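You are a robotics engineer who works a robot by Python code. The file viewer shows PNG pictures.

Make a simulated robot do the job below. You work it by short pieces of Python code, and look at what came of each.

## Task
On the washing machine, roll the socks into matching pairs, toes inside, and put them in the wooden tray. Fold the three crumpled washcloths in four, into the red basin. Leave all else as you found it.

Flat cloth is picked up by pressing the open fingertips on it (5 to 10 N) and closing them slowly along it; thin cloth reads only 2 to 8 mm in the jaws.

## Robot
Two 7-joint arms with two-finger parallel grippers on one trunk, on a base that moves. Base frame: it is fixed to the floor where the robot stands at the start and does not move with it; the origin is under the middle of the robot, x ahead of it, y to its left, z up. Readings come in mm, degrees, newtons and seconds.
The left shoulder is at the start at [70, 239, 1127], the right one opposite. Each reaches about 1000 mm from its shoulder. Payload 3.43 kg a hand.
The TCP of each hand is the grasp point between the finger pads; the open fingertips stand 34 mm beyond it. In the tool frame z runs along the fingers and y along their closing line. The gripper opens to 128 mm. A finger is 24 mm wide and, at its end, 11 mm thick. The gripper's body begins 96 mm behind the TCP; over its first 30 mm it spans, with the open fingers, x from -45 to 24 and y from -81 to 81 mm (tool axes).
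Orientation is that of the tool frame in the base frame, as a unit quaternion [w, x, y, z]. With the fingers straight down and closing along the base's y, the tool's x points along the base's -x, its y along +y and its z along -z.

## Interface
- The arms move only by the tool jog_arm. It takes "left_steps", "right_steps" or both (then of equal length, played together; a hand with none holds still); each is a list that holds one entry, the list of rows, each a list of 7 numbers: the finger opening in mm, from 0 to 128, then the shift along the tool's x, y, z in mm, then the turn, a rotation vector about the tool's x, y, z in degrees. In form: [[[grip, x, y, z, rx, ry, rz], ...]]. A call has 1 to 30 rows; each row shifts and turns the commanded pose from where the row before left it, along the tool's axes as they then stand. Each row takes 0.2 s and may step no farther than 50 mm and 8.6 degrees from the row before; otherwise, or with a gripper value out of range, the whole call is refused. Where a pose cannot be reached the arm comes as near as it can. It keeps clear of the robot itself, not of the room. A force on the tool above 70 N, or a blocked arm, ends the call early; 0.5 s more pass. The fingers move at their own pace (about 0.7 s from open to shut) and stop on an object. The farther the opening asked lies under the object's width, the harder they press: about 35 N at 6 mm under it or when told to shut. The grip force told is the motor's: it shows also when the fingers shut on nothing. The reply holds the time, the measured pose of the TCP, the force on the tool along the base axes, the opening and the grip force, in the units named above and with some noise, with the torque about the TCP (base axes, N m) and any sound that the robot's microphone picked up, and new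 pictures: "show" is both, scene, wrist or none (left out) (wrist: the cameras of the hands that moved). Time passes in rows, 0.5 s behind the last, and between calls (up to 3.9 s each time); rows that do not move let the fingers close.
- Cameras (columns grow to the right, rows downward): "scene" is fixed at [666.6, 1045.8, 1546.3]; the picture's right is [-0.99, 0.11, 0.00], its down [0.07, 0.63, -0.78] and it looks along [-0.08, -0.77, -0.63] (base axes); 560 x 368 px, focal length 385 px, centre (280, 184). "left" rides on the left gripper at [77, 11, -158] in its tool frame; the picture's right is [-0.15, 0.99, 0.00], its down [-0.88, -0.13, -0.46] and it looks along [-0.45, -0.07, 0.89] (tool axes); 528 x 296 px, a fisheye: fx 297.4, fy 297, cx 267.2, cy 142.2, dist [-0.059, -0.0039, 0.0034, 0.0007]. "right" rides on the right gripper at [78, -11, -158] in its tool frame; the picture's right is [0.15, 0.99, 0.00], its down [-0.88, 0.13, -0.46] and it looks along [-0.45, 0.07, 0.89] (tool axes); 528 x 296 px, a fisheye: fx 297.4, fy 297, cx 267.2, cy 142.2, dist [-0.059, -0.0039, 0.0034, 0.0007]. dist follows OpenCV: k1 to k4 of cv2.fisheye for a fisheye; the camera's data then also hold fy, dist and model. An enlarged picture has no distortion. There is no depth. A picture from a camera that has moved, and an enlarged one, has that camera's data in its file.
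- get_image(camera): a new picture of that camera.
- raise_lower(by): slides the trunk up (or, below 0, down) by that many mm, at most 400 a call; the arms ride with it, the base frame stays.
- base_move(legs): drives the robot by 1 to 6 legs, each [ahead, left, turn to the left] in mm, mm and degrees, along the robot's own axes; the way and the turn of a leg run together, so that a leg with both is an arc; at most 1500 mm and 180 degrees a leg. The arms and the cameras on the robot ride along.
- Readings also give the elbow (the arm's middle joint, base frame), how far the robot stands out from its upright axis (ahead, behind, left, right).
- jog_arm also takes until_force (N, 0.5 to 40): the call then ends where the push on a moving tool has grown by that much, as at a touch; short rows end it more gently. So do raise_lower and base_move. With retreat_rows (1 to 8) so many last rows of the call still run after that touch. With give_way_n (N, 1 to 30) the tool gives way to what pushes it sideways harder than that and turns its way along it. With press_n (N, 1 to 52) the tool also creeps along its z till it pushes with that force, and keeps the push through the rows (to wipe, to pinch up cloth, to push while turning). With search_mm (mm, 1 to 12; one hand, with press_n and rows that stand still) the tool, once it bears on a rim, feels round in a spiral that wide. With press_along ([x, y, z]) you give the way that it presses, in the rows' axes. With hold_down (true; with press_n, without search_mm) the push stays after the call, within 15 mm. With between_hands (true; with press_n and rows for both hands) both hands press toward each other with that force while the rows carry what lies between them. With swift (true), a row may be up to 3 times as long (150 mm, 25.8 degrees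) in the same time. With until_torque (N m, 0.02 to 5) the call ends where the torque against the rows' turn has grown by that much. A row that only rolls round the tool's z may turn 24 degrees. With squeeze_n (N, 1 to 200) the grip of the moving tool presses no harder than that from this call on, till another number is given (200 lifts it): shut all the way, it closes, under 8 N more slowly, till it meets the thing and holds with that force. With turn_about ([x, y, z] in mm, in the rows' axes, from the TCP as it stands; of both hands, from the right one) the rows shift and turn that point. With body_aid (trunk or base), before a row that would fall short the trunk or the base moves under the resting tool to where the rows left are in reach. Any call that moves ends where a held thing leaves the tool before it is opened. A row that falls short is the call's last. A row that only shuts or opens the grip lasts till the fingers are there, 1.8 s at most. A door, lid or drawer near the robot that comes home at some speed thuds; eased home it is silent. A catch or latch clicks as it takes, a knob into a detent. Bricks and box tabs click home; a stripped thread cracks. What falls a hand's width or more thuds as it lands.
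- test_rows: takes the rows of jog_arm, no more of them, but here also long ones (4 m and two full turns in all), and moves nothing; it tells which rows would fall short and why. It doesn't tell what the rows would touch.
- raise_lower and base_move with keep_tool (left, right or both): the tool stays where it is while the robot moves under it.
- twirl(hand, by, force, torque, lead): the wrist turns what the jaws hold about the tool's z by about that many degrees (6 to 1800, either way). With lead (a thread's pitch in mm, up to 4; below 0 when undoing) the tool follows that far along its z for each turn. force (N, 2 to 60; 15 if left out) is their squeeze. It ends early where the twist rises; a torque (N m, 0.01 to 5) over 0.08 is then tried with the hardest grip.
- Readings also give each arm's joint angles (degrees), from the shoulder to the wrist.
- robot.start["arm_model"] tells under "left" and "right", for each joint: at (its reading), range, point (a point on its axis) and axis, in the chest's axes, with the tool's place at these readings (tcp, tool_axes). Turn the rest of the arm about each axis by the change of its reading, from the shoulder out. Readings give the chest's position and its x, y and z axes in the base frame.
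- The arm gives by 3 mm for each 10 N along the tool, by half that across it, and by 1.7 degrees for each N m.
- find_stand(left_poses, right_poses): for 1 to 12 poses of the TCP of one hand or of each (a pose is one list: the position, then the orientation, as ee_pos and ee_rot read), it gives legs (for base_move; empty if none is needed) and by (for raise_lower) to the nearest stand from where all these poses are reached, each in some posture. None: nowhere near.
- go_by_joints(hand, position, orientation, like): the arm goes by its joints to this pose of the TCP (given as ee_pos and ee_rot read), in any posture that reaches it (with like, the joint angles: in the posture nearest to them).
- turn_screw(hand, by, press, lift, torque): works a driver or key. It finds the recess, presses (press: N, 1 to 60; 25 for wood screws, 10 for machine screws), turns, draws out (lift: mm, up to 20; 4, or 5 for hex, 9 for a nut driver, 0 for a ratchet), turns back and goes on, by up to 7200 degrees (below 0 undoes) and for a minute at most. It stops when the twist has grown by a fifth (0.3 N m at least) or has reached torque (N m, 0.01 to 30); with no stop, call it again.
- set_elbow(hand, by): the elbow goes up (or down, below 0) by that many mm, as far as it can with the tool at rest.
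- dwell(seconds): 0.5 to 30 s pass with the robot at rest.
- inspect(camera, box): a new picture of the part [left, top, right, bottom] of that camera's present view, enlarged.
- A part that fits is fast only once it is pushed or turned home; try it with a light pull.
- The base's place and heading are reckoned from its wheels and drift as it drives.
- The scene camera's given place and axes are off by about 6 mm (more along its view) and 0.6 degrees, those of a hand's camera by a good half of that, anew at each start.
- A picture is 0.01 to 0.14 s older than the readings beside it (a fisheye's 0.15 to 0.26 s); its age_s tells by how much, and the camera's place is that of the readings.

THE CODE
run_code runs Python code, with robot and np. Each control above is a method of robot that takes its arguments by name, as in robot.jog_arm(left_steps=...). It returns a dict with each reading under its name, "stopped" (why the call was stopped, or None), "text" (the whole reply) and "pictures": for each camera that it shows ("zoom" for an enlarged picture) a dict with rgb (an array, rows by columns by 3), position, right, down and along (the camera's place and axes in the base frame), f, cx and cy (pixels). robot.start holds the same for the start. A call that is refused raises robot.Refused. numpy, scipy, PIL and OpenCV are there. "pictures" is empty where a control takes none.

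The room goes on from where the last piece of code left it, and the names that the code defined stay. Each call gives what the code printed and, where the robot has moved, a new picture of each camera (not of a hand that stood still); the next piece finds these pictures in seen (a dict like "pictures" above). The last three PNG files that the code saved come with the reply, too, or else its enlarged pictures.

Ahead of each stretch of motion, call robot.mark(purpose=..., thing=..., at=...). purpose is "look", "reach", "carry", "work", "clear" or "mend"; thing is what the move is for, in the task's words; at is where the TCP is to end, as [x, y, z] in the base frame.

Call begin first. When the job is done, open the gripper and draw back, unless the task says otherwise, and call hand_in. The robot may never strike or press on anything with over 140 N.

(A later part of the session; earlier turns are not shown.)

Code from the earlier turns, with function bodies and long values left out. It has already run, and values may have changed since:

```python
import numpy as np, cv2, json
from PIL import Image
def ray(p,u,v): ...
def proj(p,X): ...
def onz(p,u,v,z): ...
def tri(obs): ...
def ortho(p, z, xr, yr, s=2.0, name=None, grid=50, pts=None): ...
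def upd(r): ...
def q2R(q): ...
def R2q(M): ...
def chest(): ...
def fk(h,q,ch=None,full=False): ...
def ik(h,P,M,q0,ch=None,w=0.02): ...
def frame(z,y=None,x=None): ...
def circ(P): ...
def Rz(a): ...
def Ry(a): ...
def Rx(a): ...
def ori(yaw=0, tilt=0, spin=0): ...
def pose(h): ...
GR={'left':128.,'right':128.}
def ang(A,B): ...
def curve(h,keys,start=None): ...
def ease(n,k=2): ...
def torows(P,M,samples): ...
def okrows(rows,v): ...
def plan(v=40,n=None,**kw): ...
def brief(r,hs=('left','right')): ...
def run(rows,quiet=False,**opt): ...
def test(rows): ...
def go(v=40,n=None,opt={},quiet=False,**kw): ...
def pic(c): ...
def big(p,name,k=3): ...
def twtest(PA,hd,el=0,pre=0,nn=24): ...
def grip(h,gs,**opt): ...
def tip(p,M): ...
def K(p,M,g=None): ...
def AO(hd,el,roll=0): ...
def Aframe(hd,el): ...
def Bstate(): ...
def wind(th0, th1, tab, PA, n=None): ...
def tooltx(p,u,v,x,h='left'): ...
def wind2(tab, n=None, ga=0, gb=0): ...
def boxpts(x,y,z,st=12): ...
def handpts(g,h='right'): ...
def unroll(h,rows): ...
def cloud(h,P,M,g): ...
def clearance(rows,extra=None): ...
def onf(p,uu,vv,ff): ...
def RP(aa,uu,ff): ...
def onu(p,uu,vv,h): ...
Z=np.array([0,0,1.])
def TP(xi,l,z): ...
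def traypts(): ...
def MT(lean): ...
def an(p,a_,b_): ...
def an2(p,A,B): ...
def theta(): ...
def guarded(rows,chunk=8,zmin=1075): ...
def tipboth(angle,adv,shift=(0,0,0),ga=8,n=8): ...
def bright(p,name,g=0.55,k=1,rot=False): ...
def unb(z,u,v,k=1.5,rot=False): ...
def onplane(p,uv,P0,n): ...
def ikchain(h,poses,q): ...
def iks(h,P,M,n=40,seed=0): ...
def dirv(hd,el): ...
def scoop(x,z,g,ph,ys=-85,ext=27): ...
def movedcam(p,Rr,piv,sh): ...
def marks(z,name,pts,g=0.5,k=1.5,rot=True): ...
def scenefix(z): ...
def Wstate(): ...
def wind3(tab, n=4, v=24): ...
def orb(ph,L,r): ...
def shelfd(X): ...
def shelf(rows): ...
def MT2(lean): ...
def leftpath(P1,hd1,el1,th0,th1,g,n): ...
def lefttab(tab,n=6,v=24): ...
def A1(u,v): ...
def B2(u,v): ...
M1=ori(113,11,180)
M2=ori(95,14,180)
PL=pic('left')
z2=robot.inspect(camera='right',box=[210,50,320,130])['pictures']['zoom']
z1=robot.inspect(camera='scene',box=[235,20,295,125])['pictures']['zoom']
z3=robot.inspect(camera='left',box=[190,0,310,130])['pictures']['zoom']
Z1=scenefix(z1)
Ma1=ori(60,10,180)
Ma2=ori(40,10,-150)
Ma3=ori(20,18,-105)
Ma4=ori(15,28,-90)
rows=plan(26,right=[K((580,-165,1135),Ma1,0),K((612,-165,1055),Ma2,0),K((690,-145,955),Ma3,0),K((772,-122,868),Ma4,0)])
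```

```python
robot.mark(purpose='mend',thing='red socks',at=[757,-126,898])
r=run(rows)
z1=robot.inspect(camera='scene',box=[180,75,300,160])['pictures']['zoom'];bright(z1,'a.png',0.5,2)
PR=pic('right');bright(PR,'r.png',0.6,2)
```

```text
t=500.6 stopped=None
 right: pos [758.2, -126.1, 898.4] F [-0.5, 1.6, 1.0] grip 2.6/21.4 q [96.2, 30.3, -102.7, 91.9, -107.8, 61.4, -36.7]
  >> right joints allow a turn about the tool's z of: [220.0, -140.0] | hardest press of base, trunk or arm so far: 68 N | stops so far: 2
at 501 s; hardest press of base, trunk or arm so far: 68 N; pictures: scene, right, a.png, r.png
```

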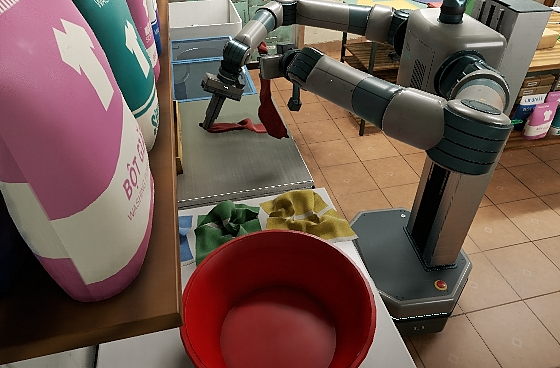

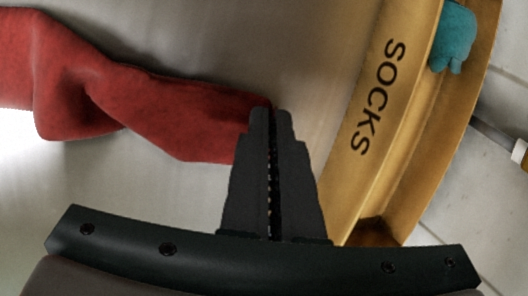

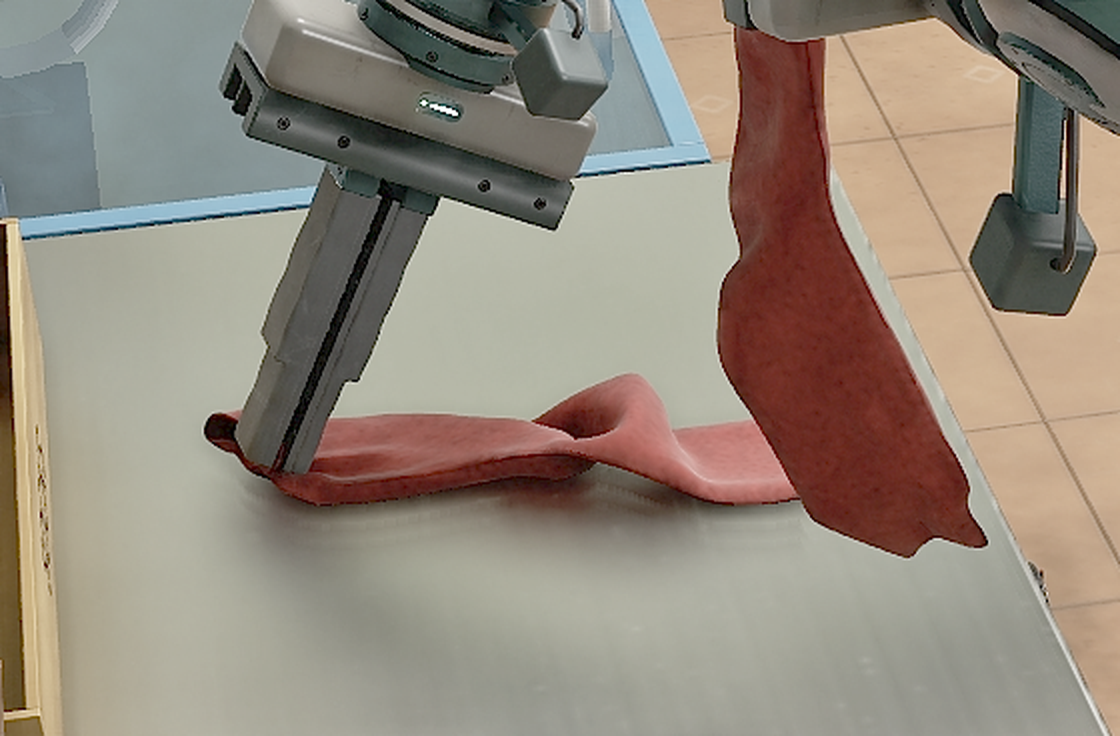

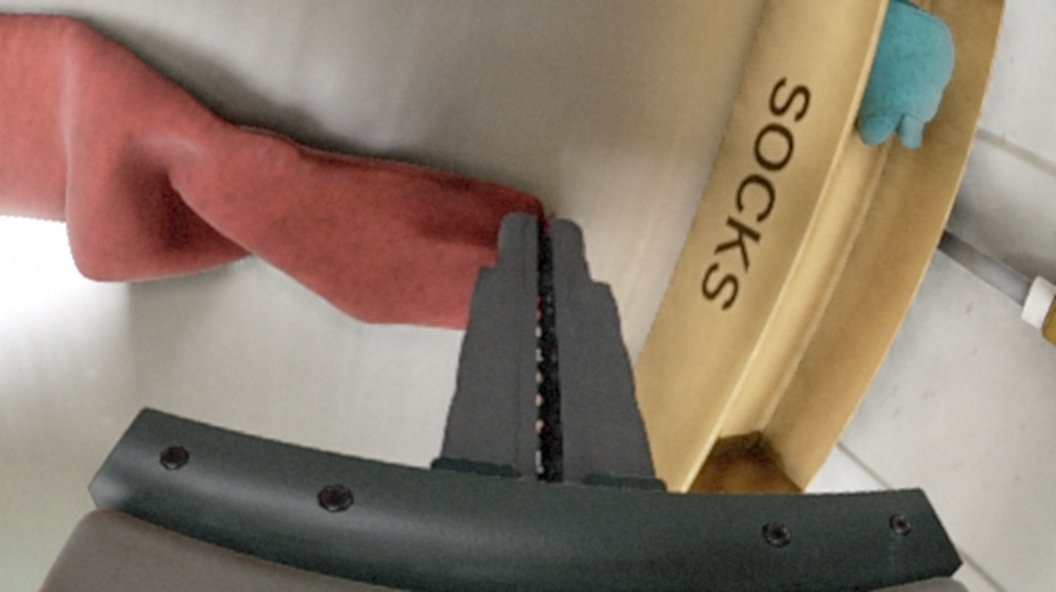

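```python
def oc(ch,lh,tl):
    # closing line (tool y) toward heading ch, fingers leaning by tl toward heading lh
    z=np.sin(np.radians(tl))*dirv(lh,0)-np.cos(np.radians(tl))*Z
    return frame(z,y=dirv(ch,0))
print(oc(15,15,28).round(2),Ma4.round(2))
rows=plan(30,right=[K((700,-125,965),oc(30,25,20),0),K((625,-125,1075),oc(60,35,14),0),K((600,-122,1140),oc(85,40,14),0)])
print(clearance(rows),shelf(rows));test(rows)
robot.mark(purpose='mend',thing='red socks',at=[594,-127,1173])
r=run(rows)
z1=robot.inspect(camera='scene',box=[225,25,300,140])['pictures']['zoom'];bright(z1,'a.png',0.45,2.2)
z2=robot.inspect(camera='right',box=[190,20,350,140])['pictures']['zoom'];bright(z2,'b.png',0.55,1.3,True)
```

```text
[[-0.26  0.85  0.45]
 [ 0.97  0.23  0.12]
 [ 0.    0.47 -0.88]] [[-0.26  0.85  0.45]
 [ 0.97  0.23  0.12]
 [-0.    0.47 -0.88]]
[(150, None, 872), (138, None, 891), (126, None, 918), (118, None, 945), (115, None, 970), (115, None, 996), (121, None, 1021), (130, None, 1045), (125, None, 1066), (125, None, 1086), (129, None, 1104), (136, None, 1113), (143, None, 1113), (146, None, 1113)] {'right': [197, 191, 175, 162, 154, 154, 158, 163, 167, 176, 187, 197, 204, 206]}
every row is in reach
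t=503.9 stopped=None
 right: pos [593.1, -126.0, 1172.7] F [0.1, 0.0, -0.1] grip 2.6/20.5 q [118.8, 33.9, -88.0, 98.1, -69.8, 91.3, -108.6]
  >> right joints allow a turn about the tool's z of: [310.0, -60.0] | hardest press of base, trunk or arm so far: 68 N | stops so far: 2
at 504 s; hardest press of base, trunk or arm so far: 68 N; pictures: scene, right, a.png, b.png
```

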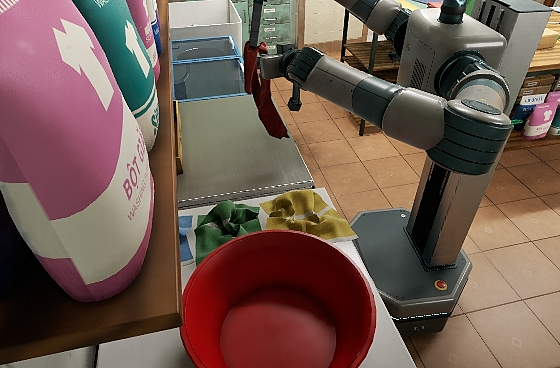

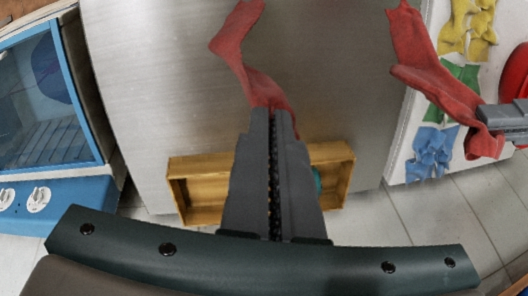

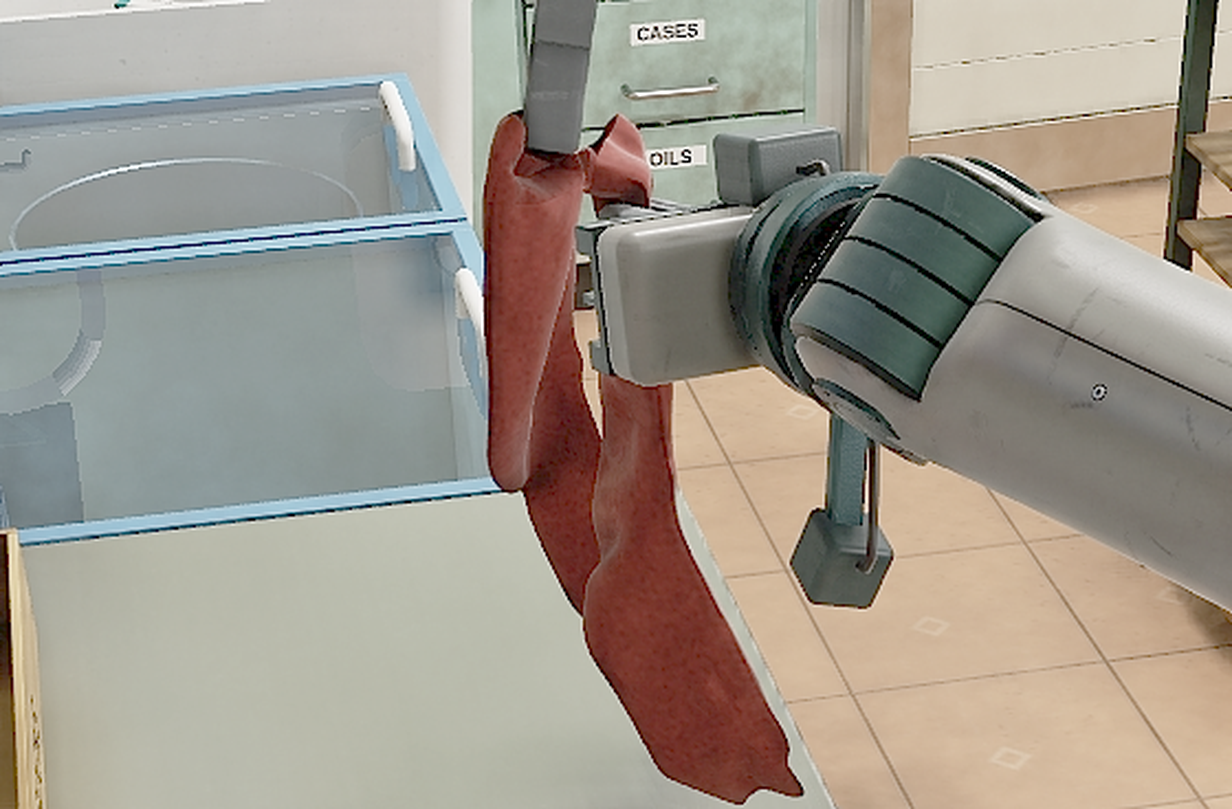

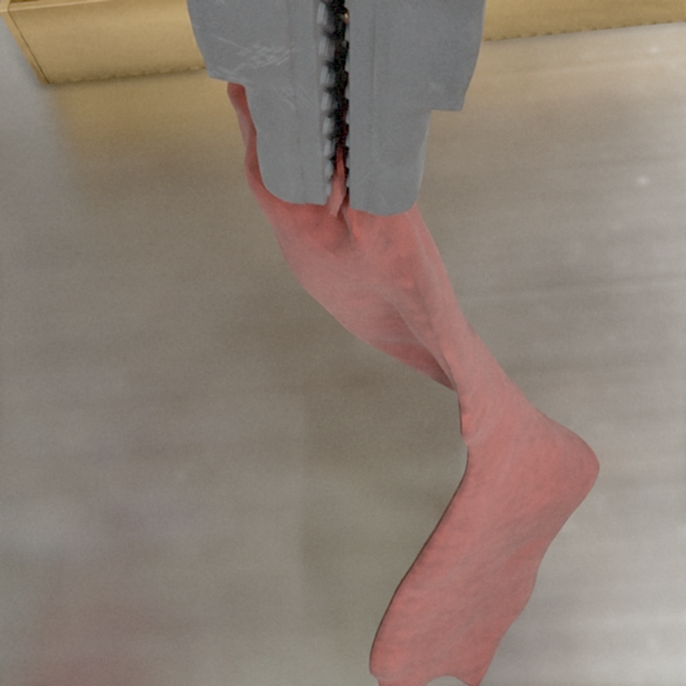

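```python
Z1=scenefix(z1)
im=np.array(Image.open('a.png'))
cols=[(255,0,0),(0,255,0),(0,0,255),(255,255,0),(255,0,255)]
for (nm,uv),c in zip([('heel',(598,465)),('ankle',(465,440)),('cross',(452,388)),('toeI',(372,665)),('ridge',(385,290))],cols):
    o,d=ray(z2,*unb(z2,*uv,1.3,True))
    for zz in range(860,1141,20):
        X=o+d*(zz-o[2])/d[2];u_,v_=proj(Z1,X)*2.2
        cv2.circle(im,(int(u_),int(v_)),2,c,-1)
        if zz%40==0: cv2.putText(im,f'{zz}',(int(u_)+3,int(v_)),0,0.35,c,1)
    print(nm,[ (o+d*(zz-o[2])/d[2]).round() for zz in (860,950,1040)])
Image.fromarray(im[80:800,400:900]).resize((1000,1440),Image.LANCZOS).save('a2.png')
z3=robot.inspect(camera='left',box=[200,0,300,110])['pictures']['zoom'];bright(z3,'c.png',0.45,1.3,True)
z2b=robot.inspect(camera='right',box=[205,40,305,125])['pictures']['zoom'];bright(z2b,'b.png',0.9,1.6,True)
```

```text
heel [array([ 648., -171.,  860.]), array([ 616., -167.,  950.]), array([ 584., -164., 1040.])]
ankle [array([ 657., -119.,  860.]), array([ 623., -126.,  950.]), array([ 589., -133., 1040.])]
cross [array([ 678., -113.,  860.]), array([ 640., -121.,  950.]), array([ 602., -130., 1040.])]
toeI [array([573., -88., 860.]), array([ 556., -101.,  950.]), array([ 539., -114., 1040.])]
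ridge [array([723., -82., 860.]), array([676., -97., 950.]), array([ 629., -111., 1040.])]
at 506 s; hardest press of base, trunk or arm so far: 68 N; pictures: a2.png, c.png, b.png
```

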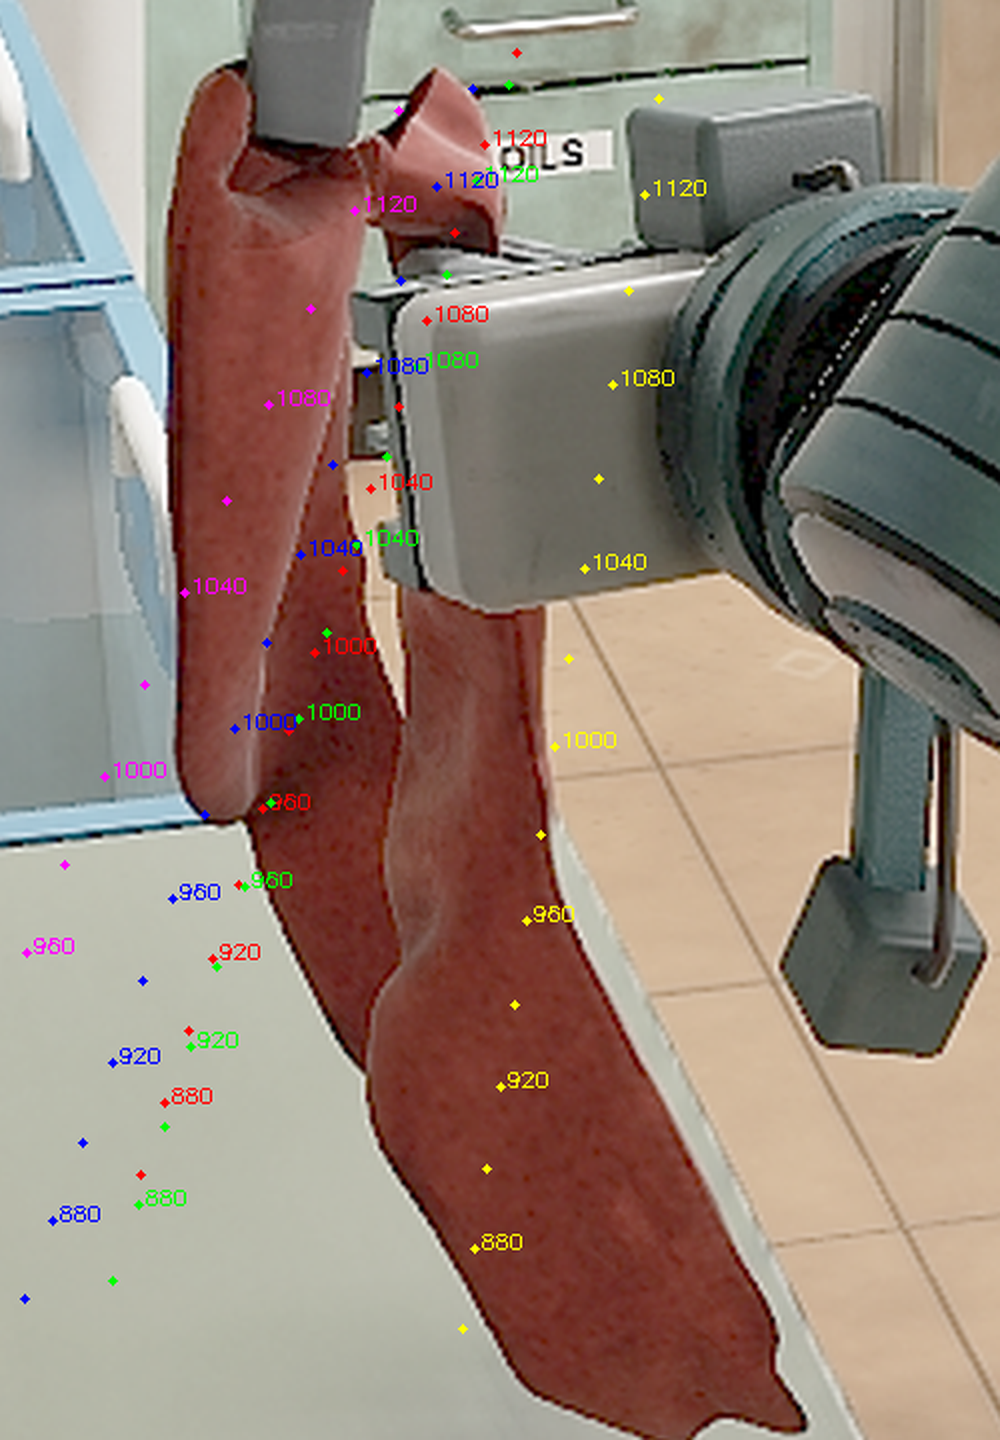

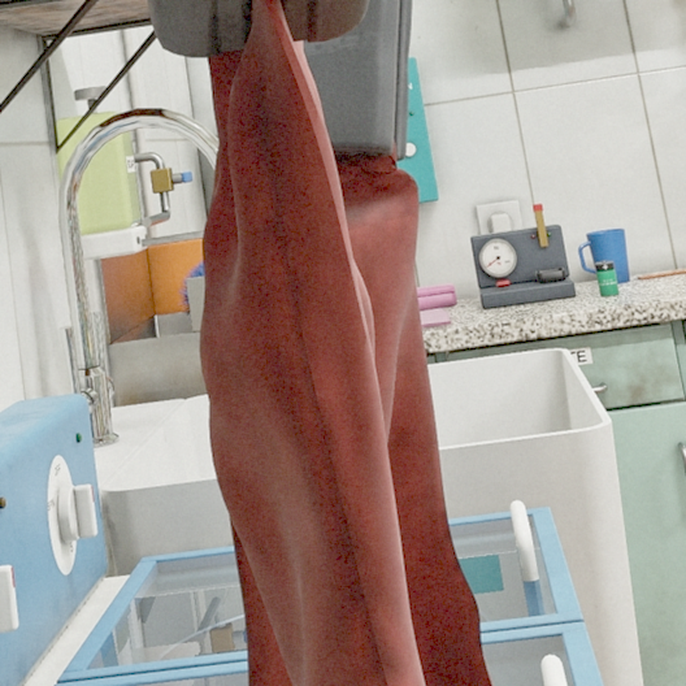

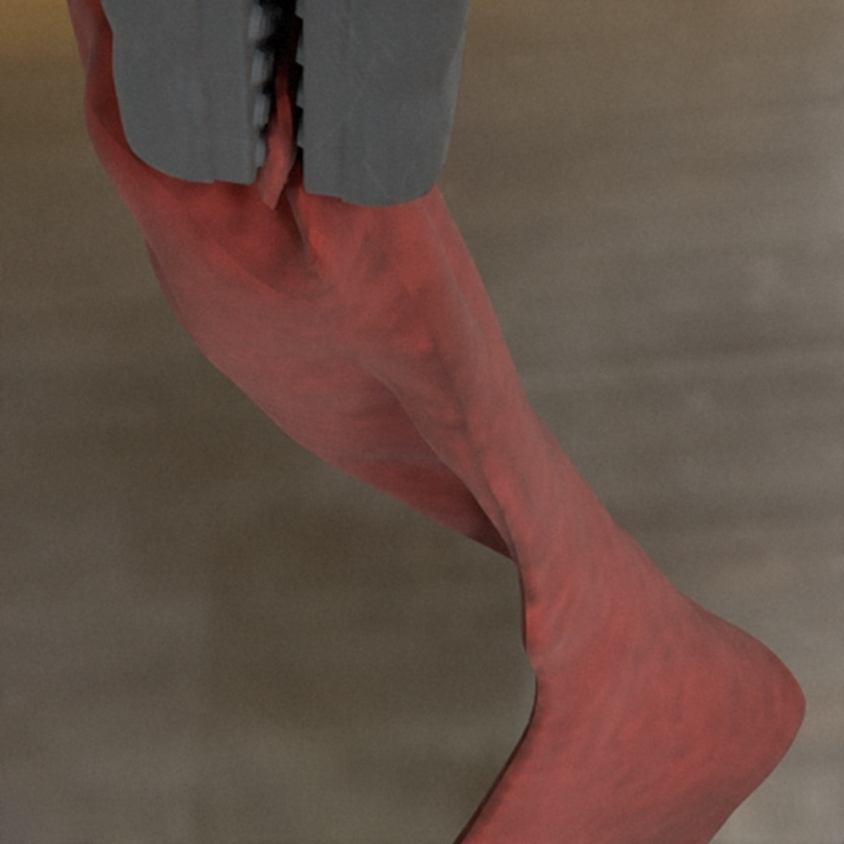

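```python
rows=plan(20,right=[K((598,-135,1188),oc(85,40,16),0)])
robot.mark(purpose='mend',thing='red socks',at=[591,-141,1221])
r=run(rows)
z1=robot.inspect(camera='scene',box=[225,15,300,130])['pictures']['zoom'];bright(z1,'a.png',0.45,2.2)
z2=robot.inspect(camera='right',box=[190,0,350,140])['pictures']['zoom'];bright(z2,'b.png',0.8,1.5,True)
```

```text
t=507.4 stopped=None
 right: pos [591.3, -141.2, 1220.5] F [0.1, 0.2, 0.7] grip 2.6/21.2 q [121.5, 34.7, -85.4, 94.9, -68.2, 94.7, -111.8]
  >> right joints allow a turn about the tool's z of: [310.0, -60.0] | hardest press of base, trunk or arm so far: 68 N | stops so far: 2
at 508 s; hardest press of base, trunk or arm so far: 68 N; pictures: scene, right, a.png, b.png
```

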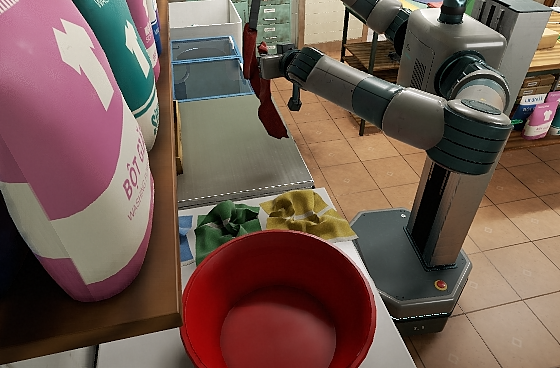

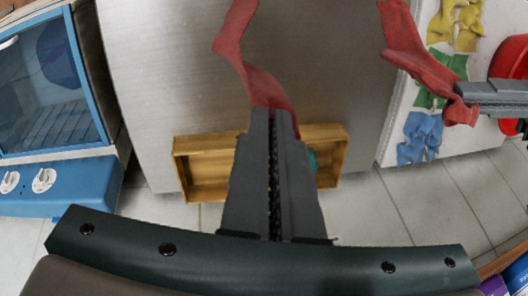

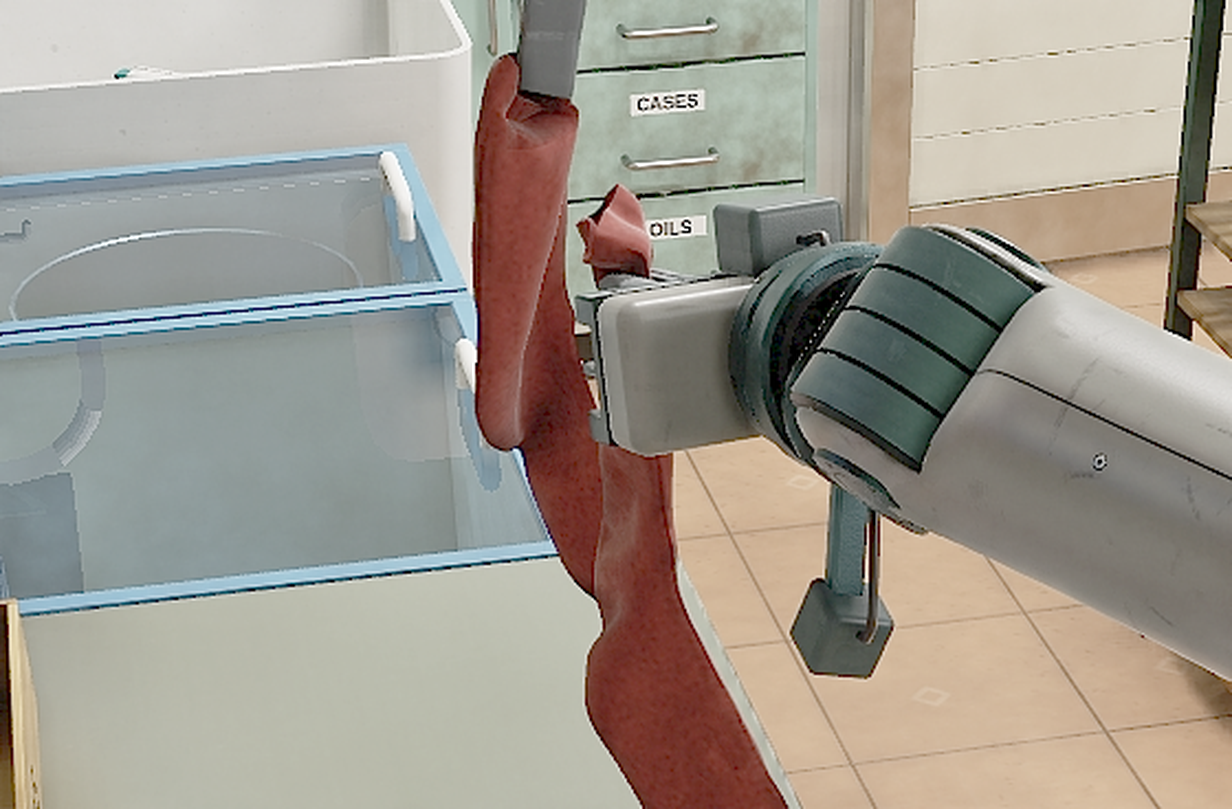

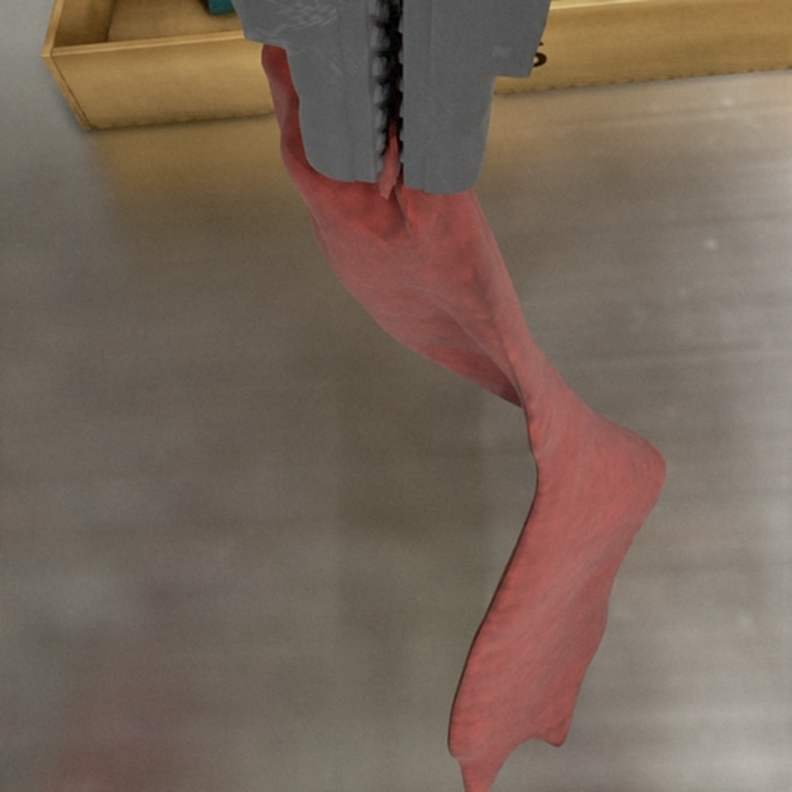

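```python
z2=robot.inspect(camera='right',box=[365,0,505,140])['pictures']['zoom'];bright(z2,'b.png',0.8,2,True)
z2c=robot.inspect(camera='right',box=[415,50,495,135])['pictures']['zoom'];bright(z2c,'c.png',0.8,1.6,True)
z1=robot.inspect(camera='scene',box=[245,70,300,145])['pictures']['zoom'];bright(z1,'a.png',0.4,2.2)
```

```text
at 510 s; hardest press of base, trunk or arm so far: 68 N; pictures: b.png, c.png, a.png
```

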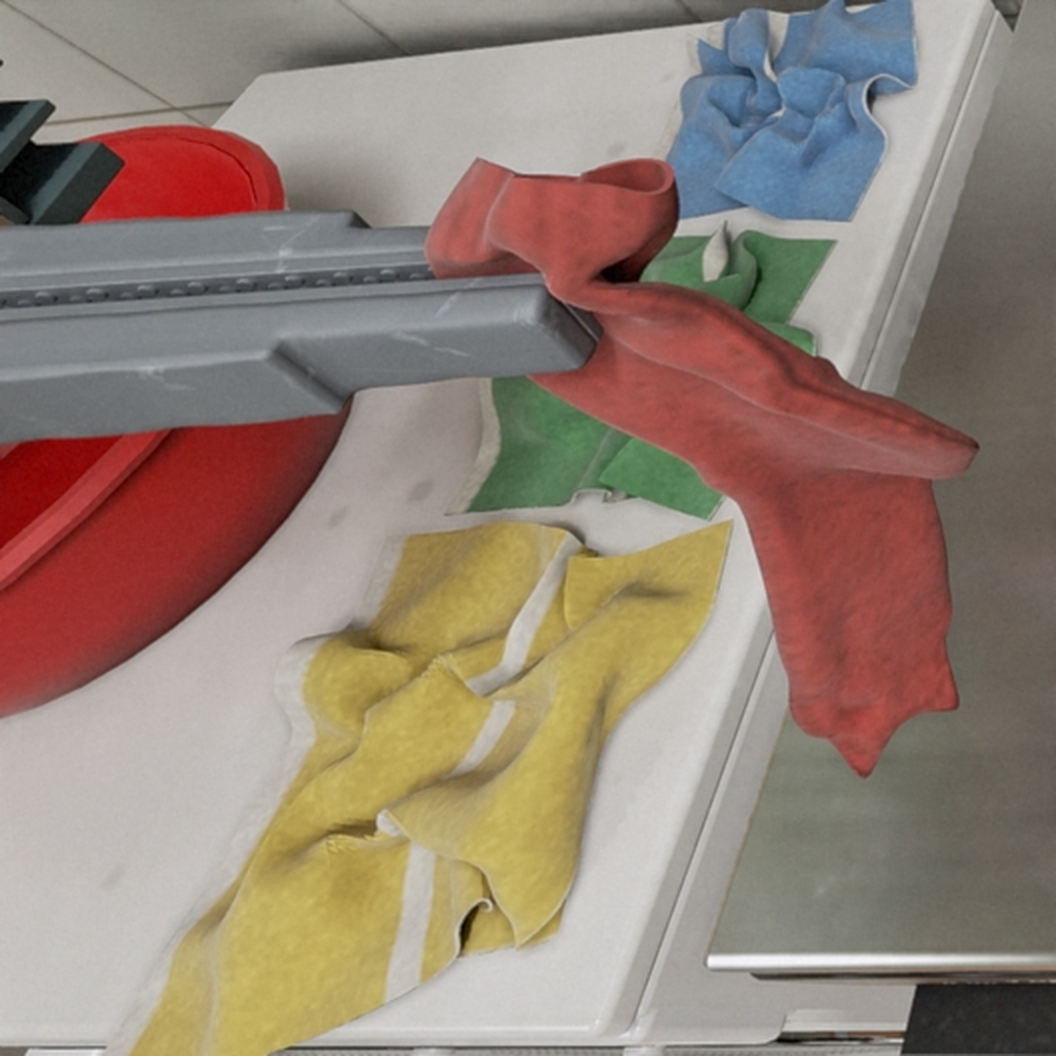

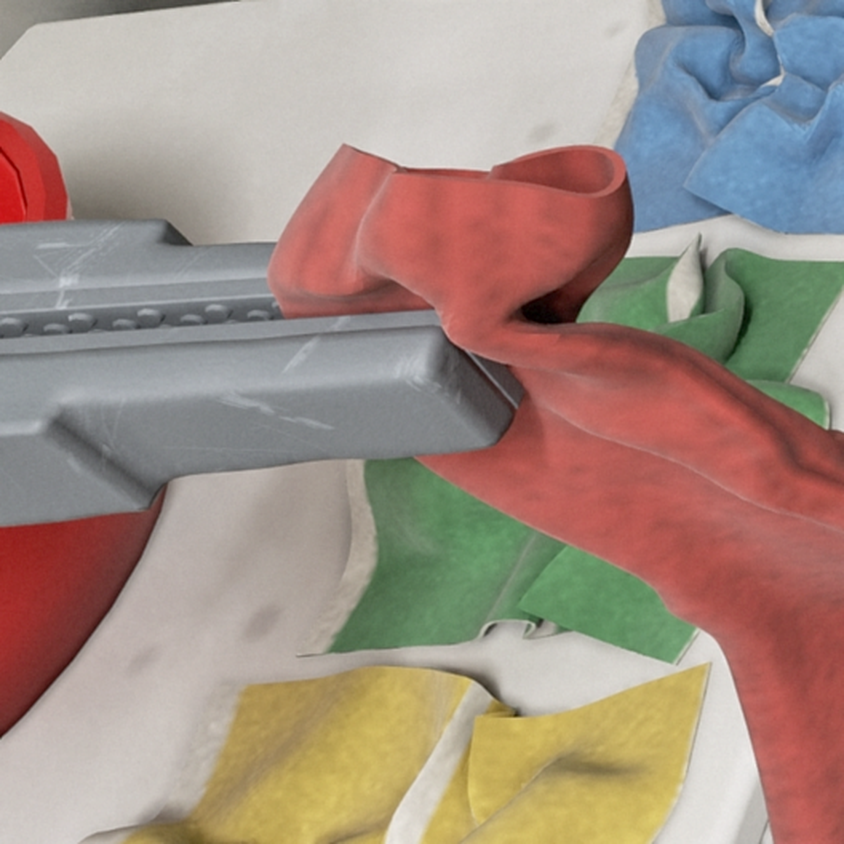

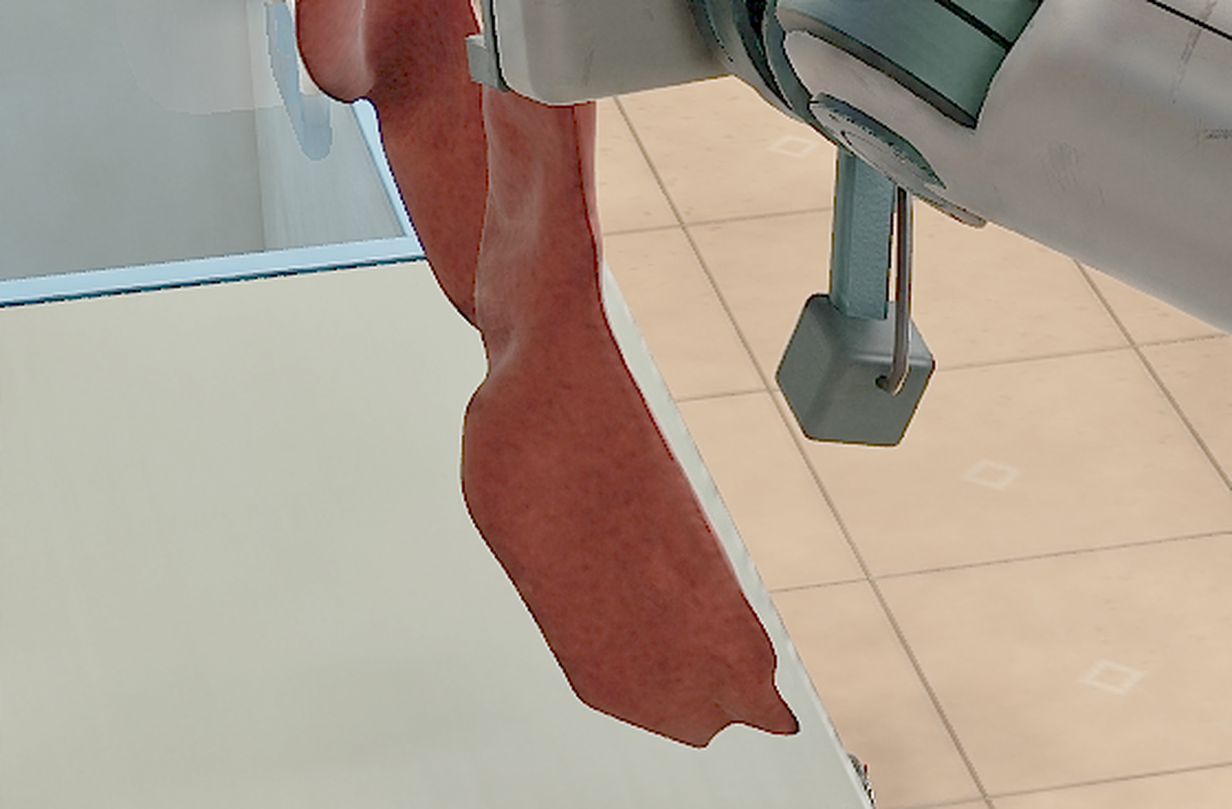

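```python
rows=plan(28,right=[K((592,-135,1150),oc(40,50,13),0),K((592,-132,1100),oc(0,50,12),0),K((630,-120,1025),oc(0,30,14),0),K((700,-98,940),oc(8,18,20),0),K((776,-72,866),oc(15,15,28),0)])
print(clearance(rows),shelf(rows));test(rows)
robot.mark(purpose='mend',thing='red socks',at=[761,-76,896])
r=run(rows)
z1=robot.inspect(camera='scene',box=[180,85,300,165])['pictures']['zoom'];bright(z1,'a.png',0.5,2)
PR=pic('right');bright(PR,'r.png',0.6,2)
```

```text
[(171, None, 1113), (170, None, 1113), (169, None, 1113), (169, None, 1113), (168, None, 1113), (168, None, 1113), (168, None, 1113), (169, None, 1113), (170, None, 1113), (171, None, 1113), (172, None, 1113), (174, None, 1113), (170, None, 1113), (163, None, 1113), (156, None, 1105), (145, None, 1093), (124, None, 1069), (100, None, 1039), (86, None, 1012), (83, None, 988), (80, None, 965), (81, None, 943), (86, None, 922), (96, None, 901), (112, None, 880), (121, None, 867), (121, None, 860)] {'right': [213, 209, 204, 200, 196, 192, 189, 186, 184, 184, 184, 186, 189, 193, 194, 195, 192, 187, 186, 186, 183, 183, 187, 190, 193, 192, 193]}
every row is in reach
t=515.9 stopped=None
 right: pos [760.8, -73.9, 896.9] F [-1.1, 0.2, 0.5] grip 2.6/20.8 q [101.5, 22.6, -111.8, 88.9, -103.6, 55.6, -31.4]
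  >> right joints allow a turn about the tool's z of: [210.0, -140.0] | hardest press of base, trunk or arm so far: 68 N | stops so far: 2
at 516 s; hardest press of base, trunk or arm so far: 68 N; pictures: scene, right, a.png, r.png
```

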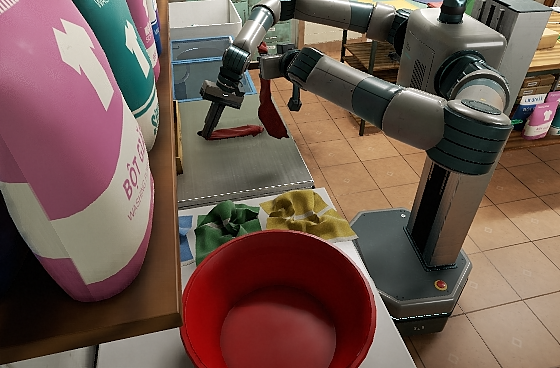

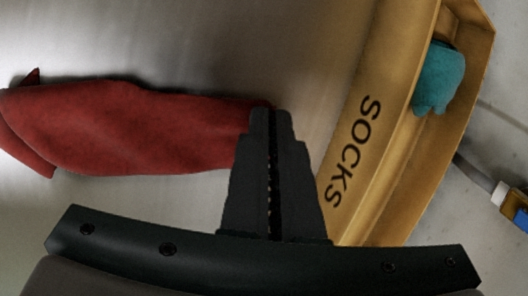

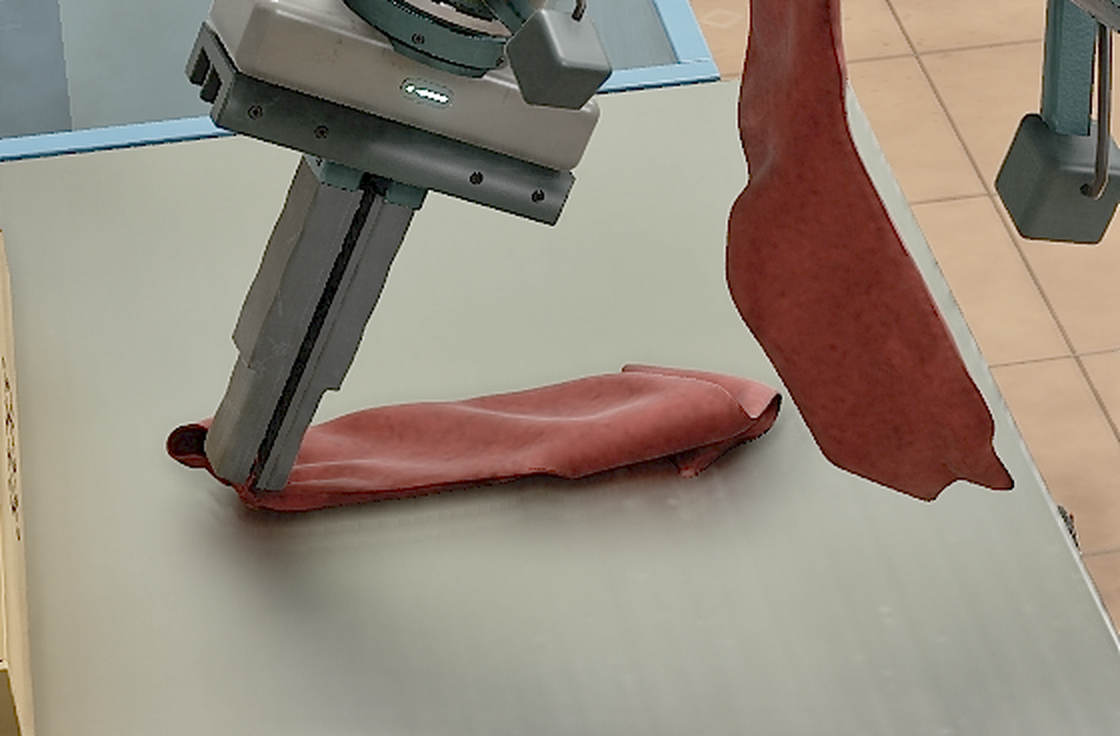

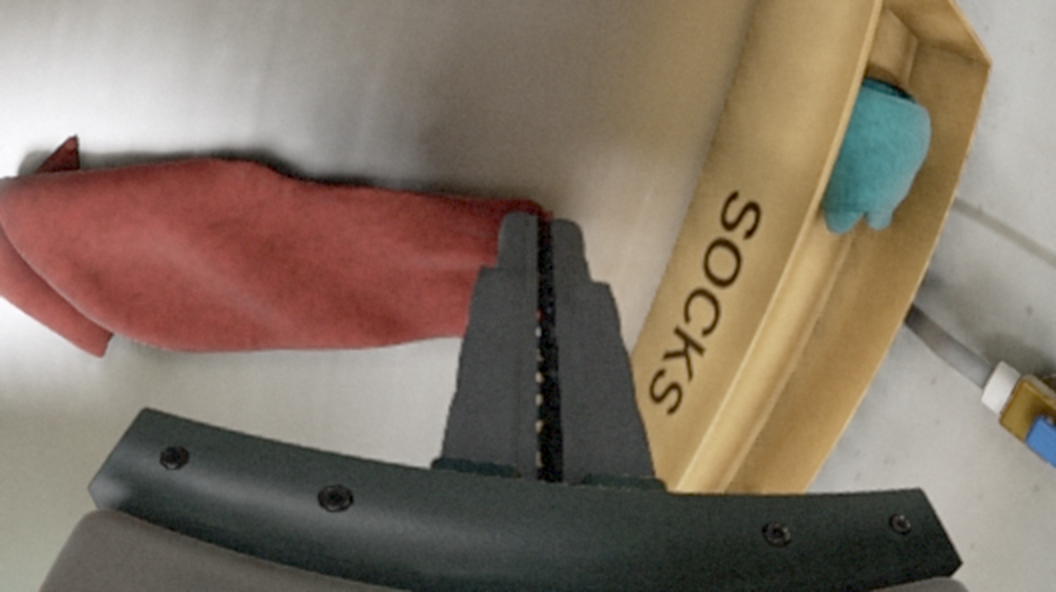

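```python
robot.mark(purpose='clear',thing='red socks',at=[735,-215,1010])
r0=[[24,0,0,0,0,0,0]]*2
GR['right']=24
rows=plan(30,right=[K((765,-82,915),oc(15,30,24),30),K((745,-190,985),oc(15,85,28),44)])
rows['right']=r0+rows['right']
print(shelf(rows))
r=run(rows)
PR=pic('right');ortho(PR,855,(520,830),(-230,30),s=3,name='o.png',grid=20)
z1=robot.inspect(camera='scene',box=[180,85,300,165])['pictures']['zoom'];bright(z1,'a.png',0.5,2)
```

```text
{'right': [193, 193, 184, 168, 146, 127, 111, 98, 91, 88]}
t=518.8 stopped=None
 right: pos [743.6, -206.5, 1015.5] F [0.6, 1.3, 0.7] grip 43.6/0.0 q [101.0, 36.1, -94.9, 68.2, -59.9, 77.9, -72.5]
  >> right joints allow a turn about the tool's z of: [270.0, -100.0] | hardest press of base, trunk or arm so far: 68 N | stops so far: 2
at 519 s; hardest press of base, trunk or arm so far: 68 N; pictures: scene, right, o.png, a.png
```

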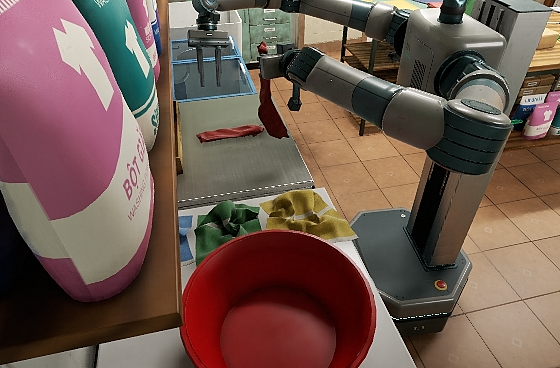

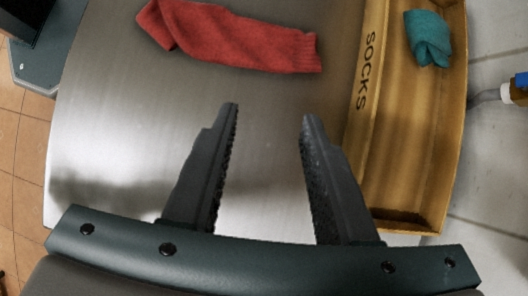

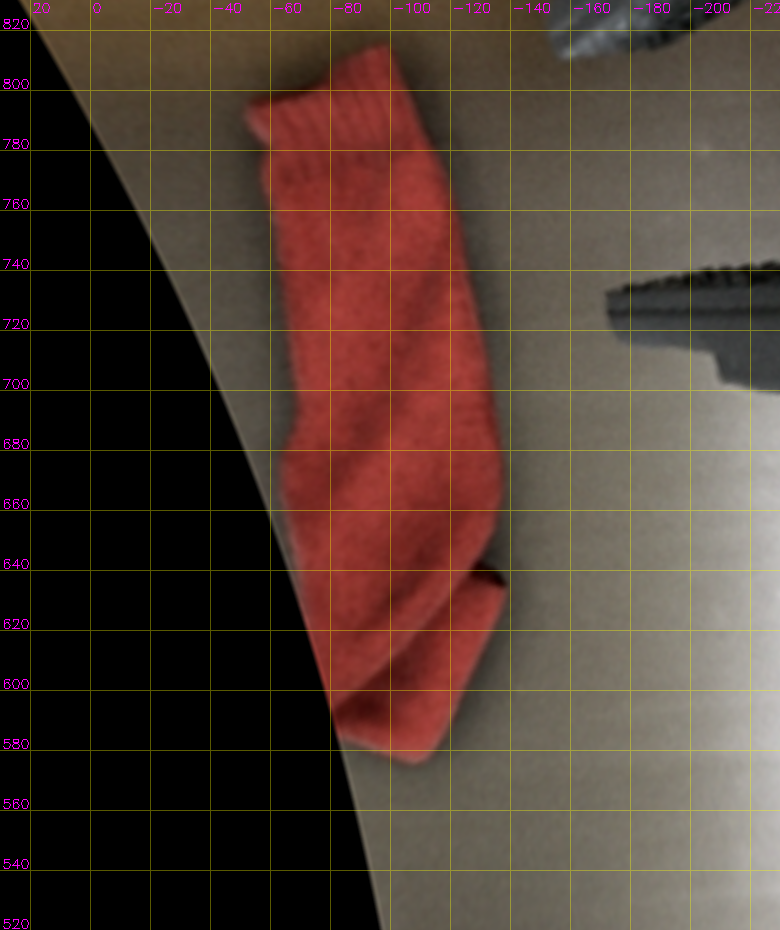

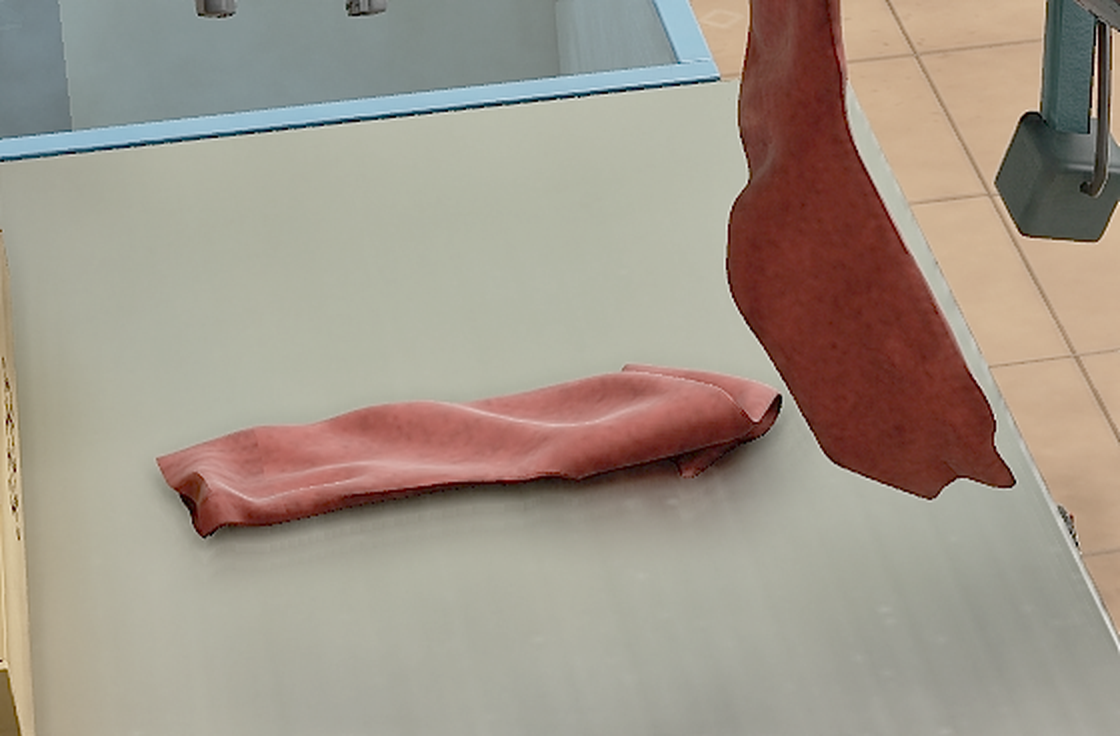

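```python
rows=plan(28,left=[((574,-30,1165),AO(-80,-18,0),0),((582,-118,1112),AO(-85,-22,6),0),((622,-108,1040),AO(-83,-30,28),0),((688,-80,962),AO(-80,-38,60),0),((757,-55,897),AO(-79,-42,88),0)])
print(shelf(rows),clearance(rows));test(rows)
robot.mark(purpose='mend',thing='red socks',at=[757,-55,897])
ok=guarded({'left':rows['left']},chunk=30,zmin=1075)
z1=robot.inspect(camera='scene',box=[180,85,300,165])['pictures']['zoom'];bright(z1,'a.png',0.5,2)
PR=pic('right');ortho(PR,860,(520,830),(-230,30),s=3,name='o.png',grid=20)
```

```text
{'left': [183, 184, 185, 185, 186, 186, 187, 190, 186, 184, 182, 179, 172, 169, 169, 170, 171, 173, 170, 163, 155, 150, 148, 150, 153, 155]} [(250, None, 975), (232, None, 975), (207, None, 975), (182, None, 975), (160, None, 975), (138, None, 975), (119, None, 975), (110, None, 975), (110, None, 975), (108, None, 975), (110, None, 975), (101, None, 975), (93, None, 975), (86, None, 975), (78, None, 975), (74, None, 974), (72, None, 961), (70, None, 949), (74, None, 937), (81, None, 925), (91, None, 913), (104, None, 901), (116, None, 889), (126, None, 877), (133, None, 869), (135, None, 865)]
every row is in reach
30 [483.0, 274.0, 1243.0] [109.1, 7.2, -145.0, 70.9, 22.1, 31.3, 173.3] [0.2, -5.7, -1.0] [-0.2, 1.5, 1.1]
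at 525 s; hardest press of base, trunk or arm so far: 68 N; pictures: scene, left, a.png, o.png
```

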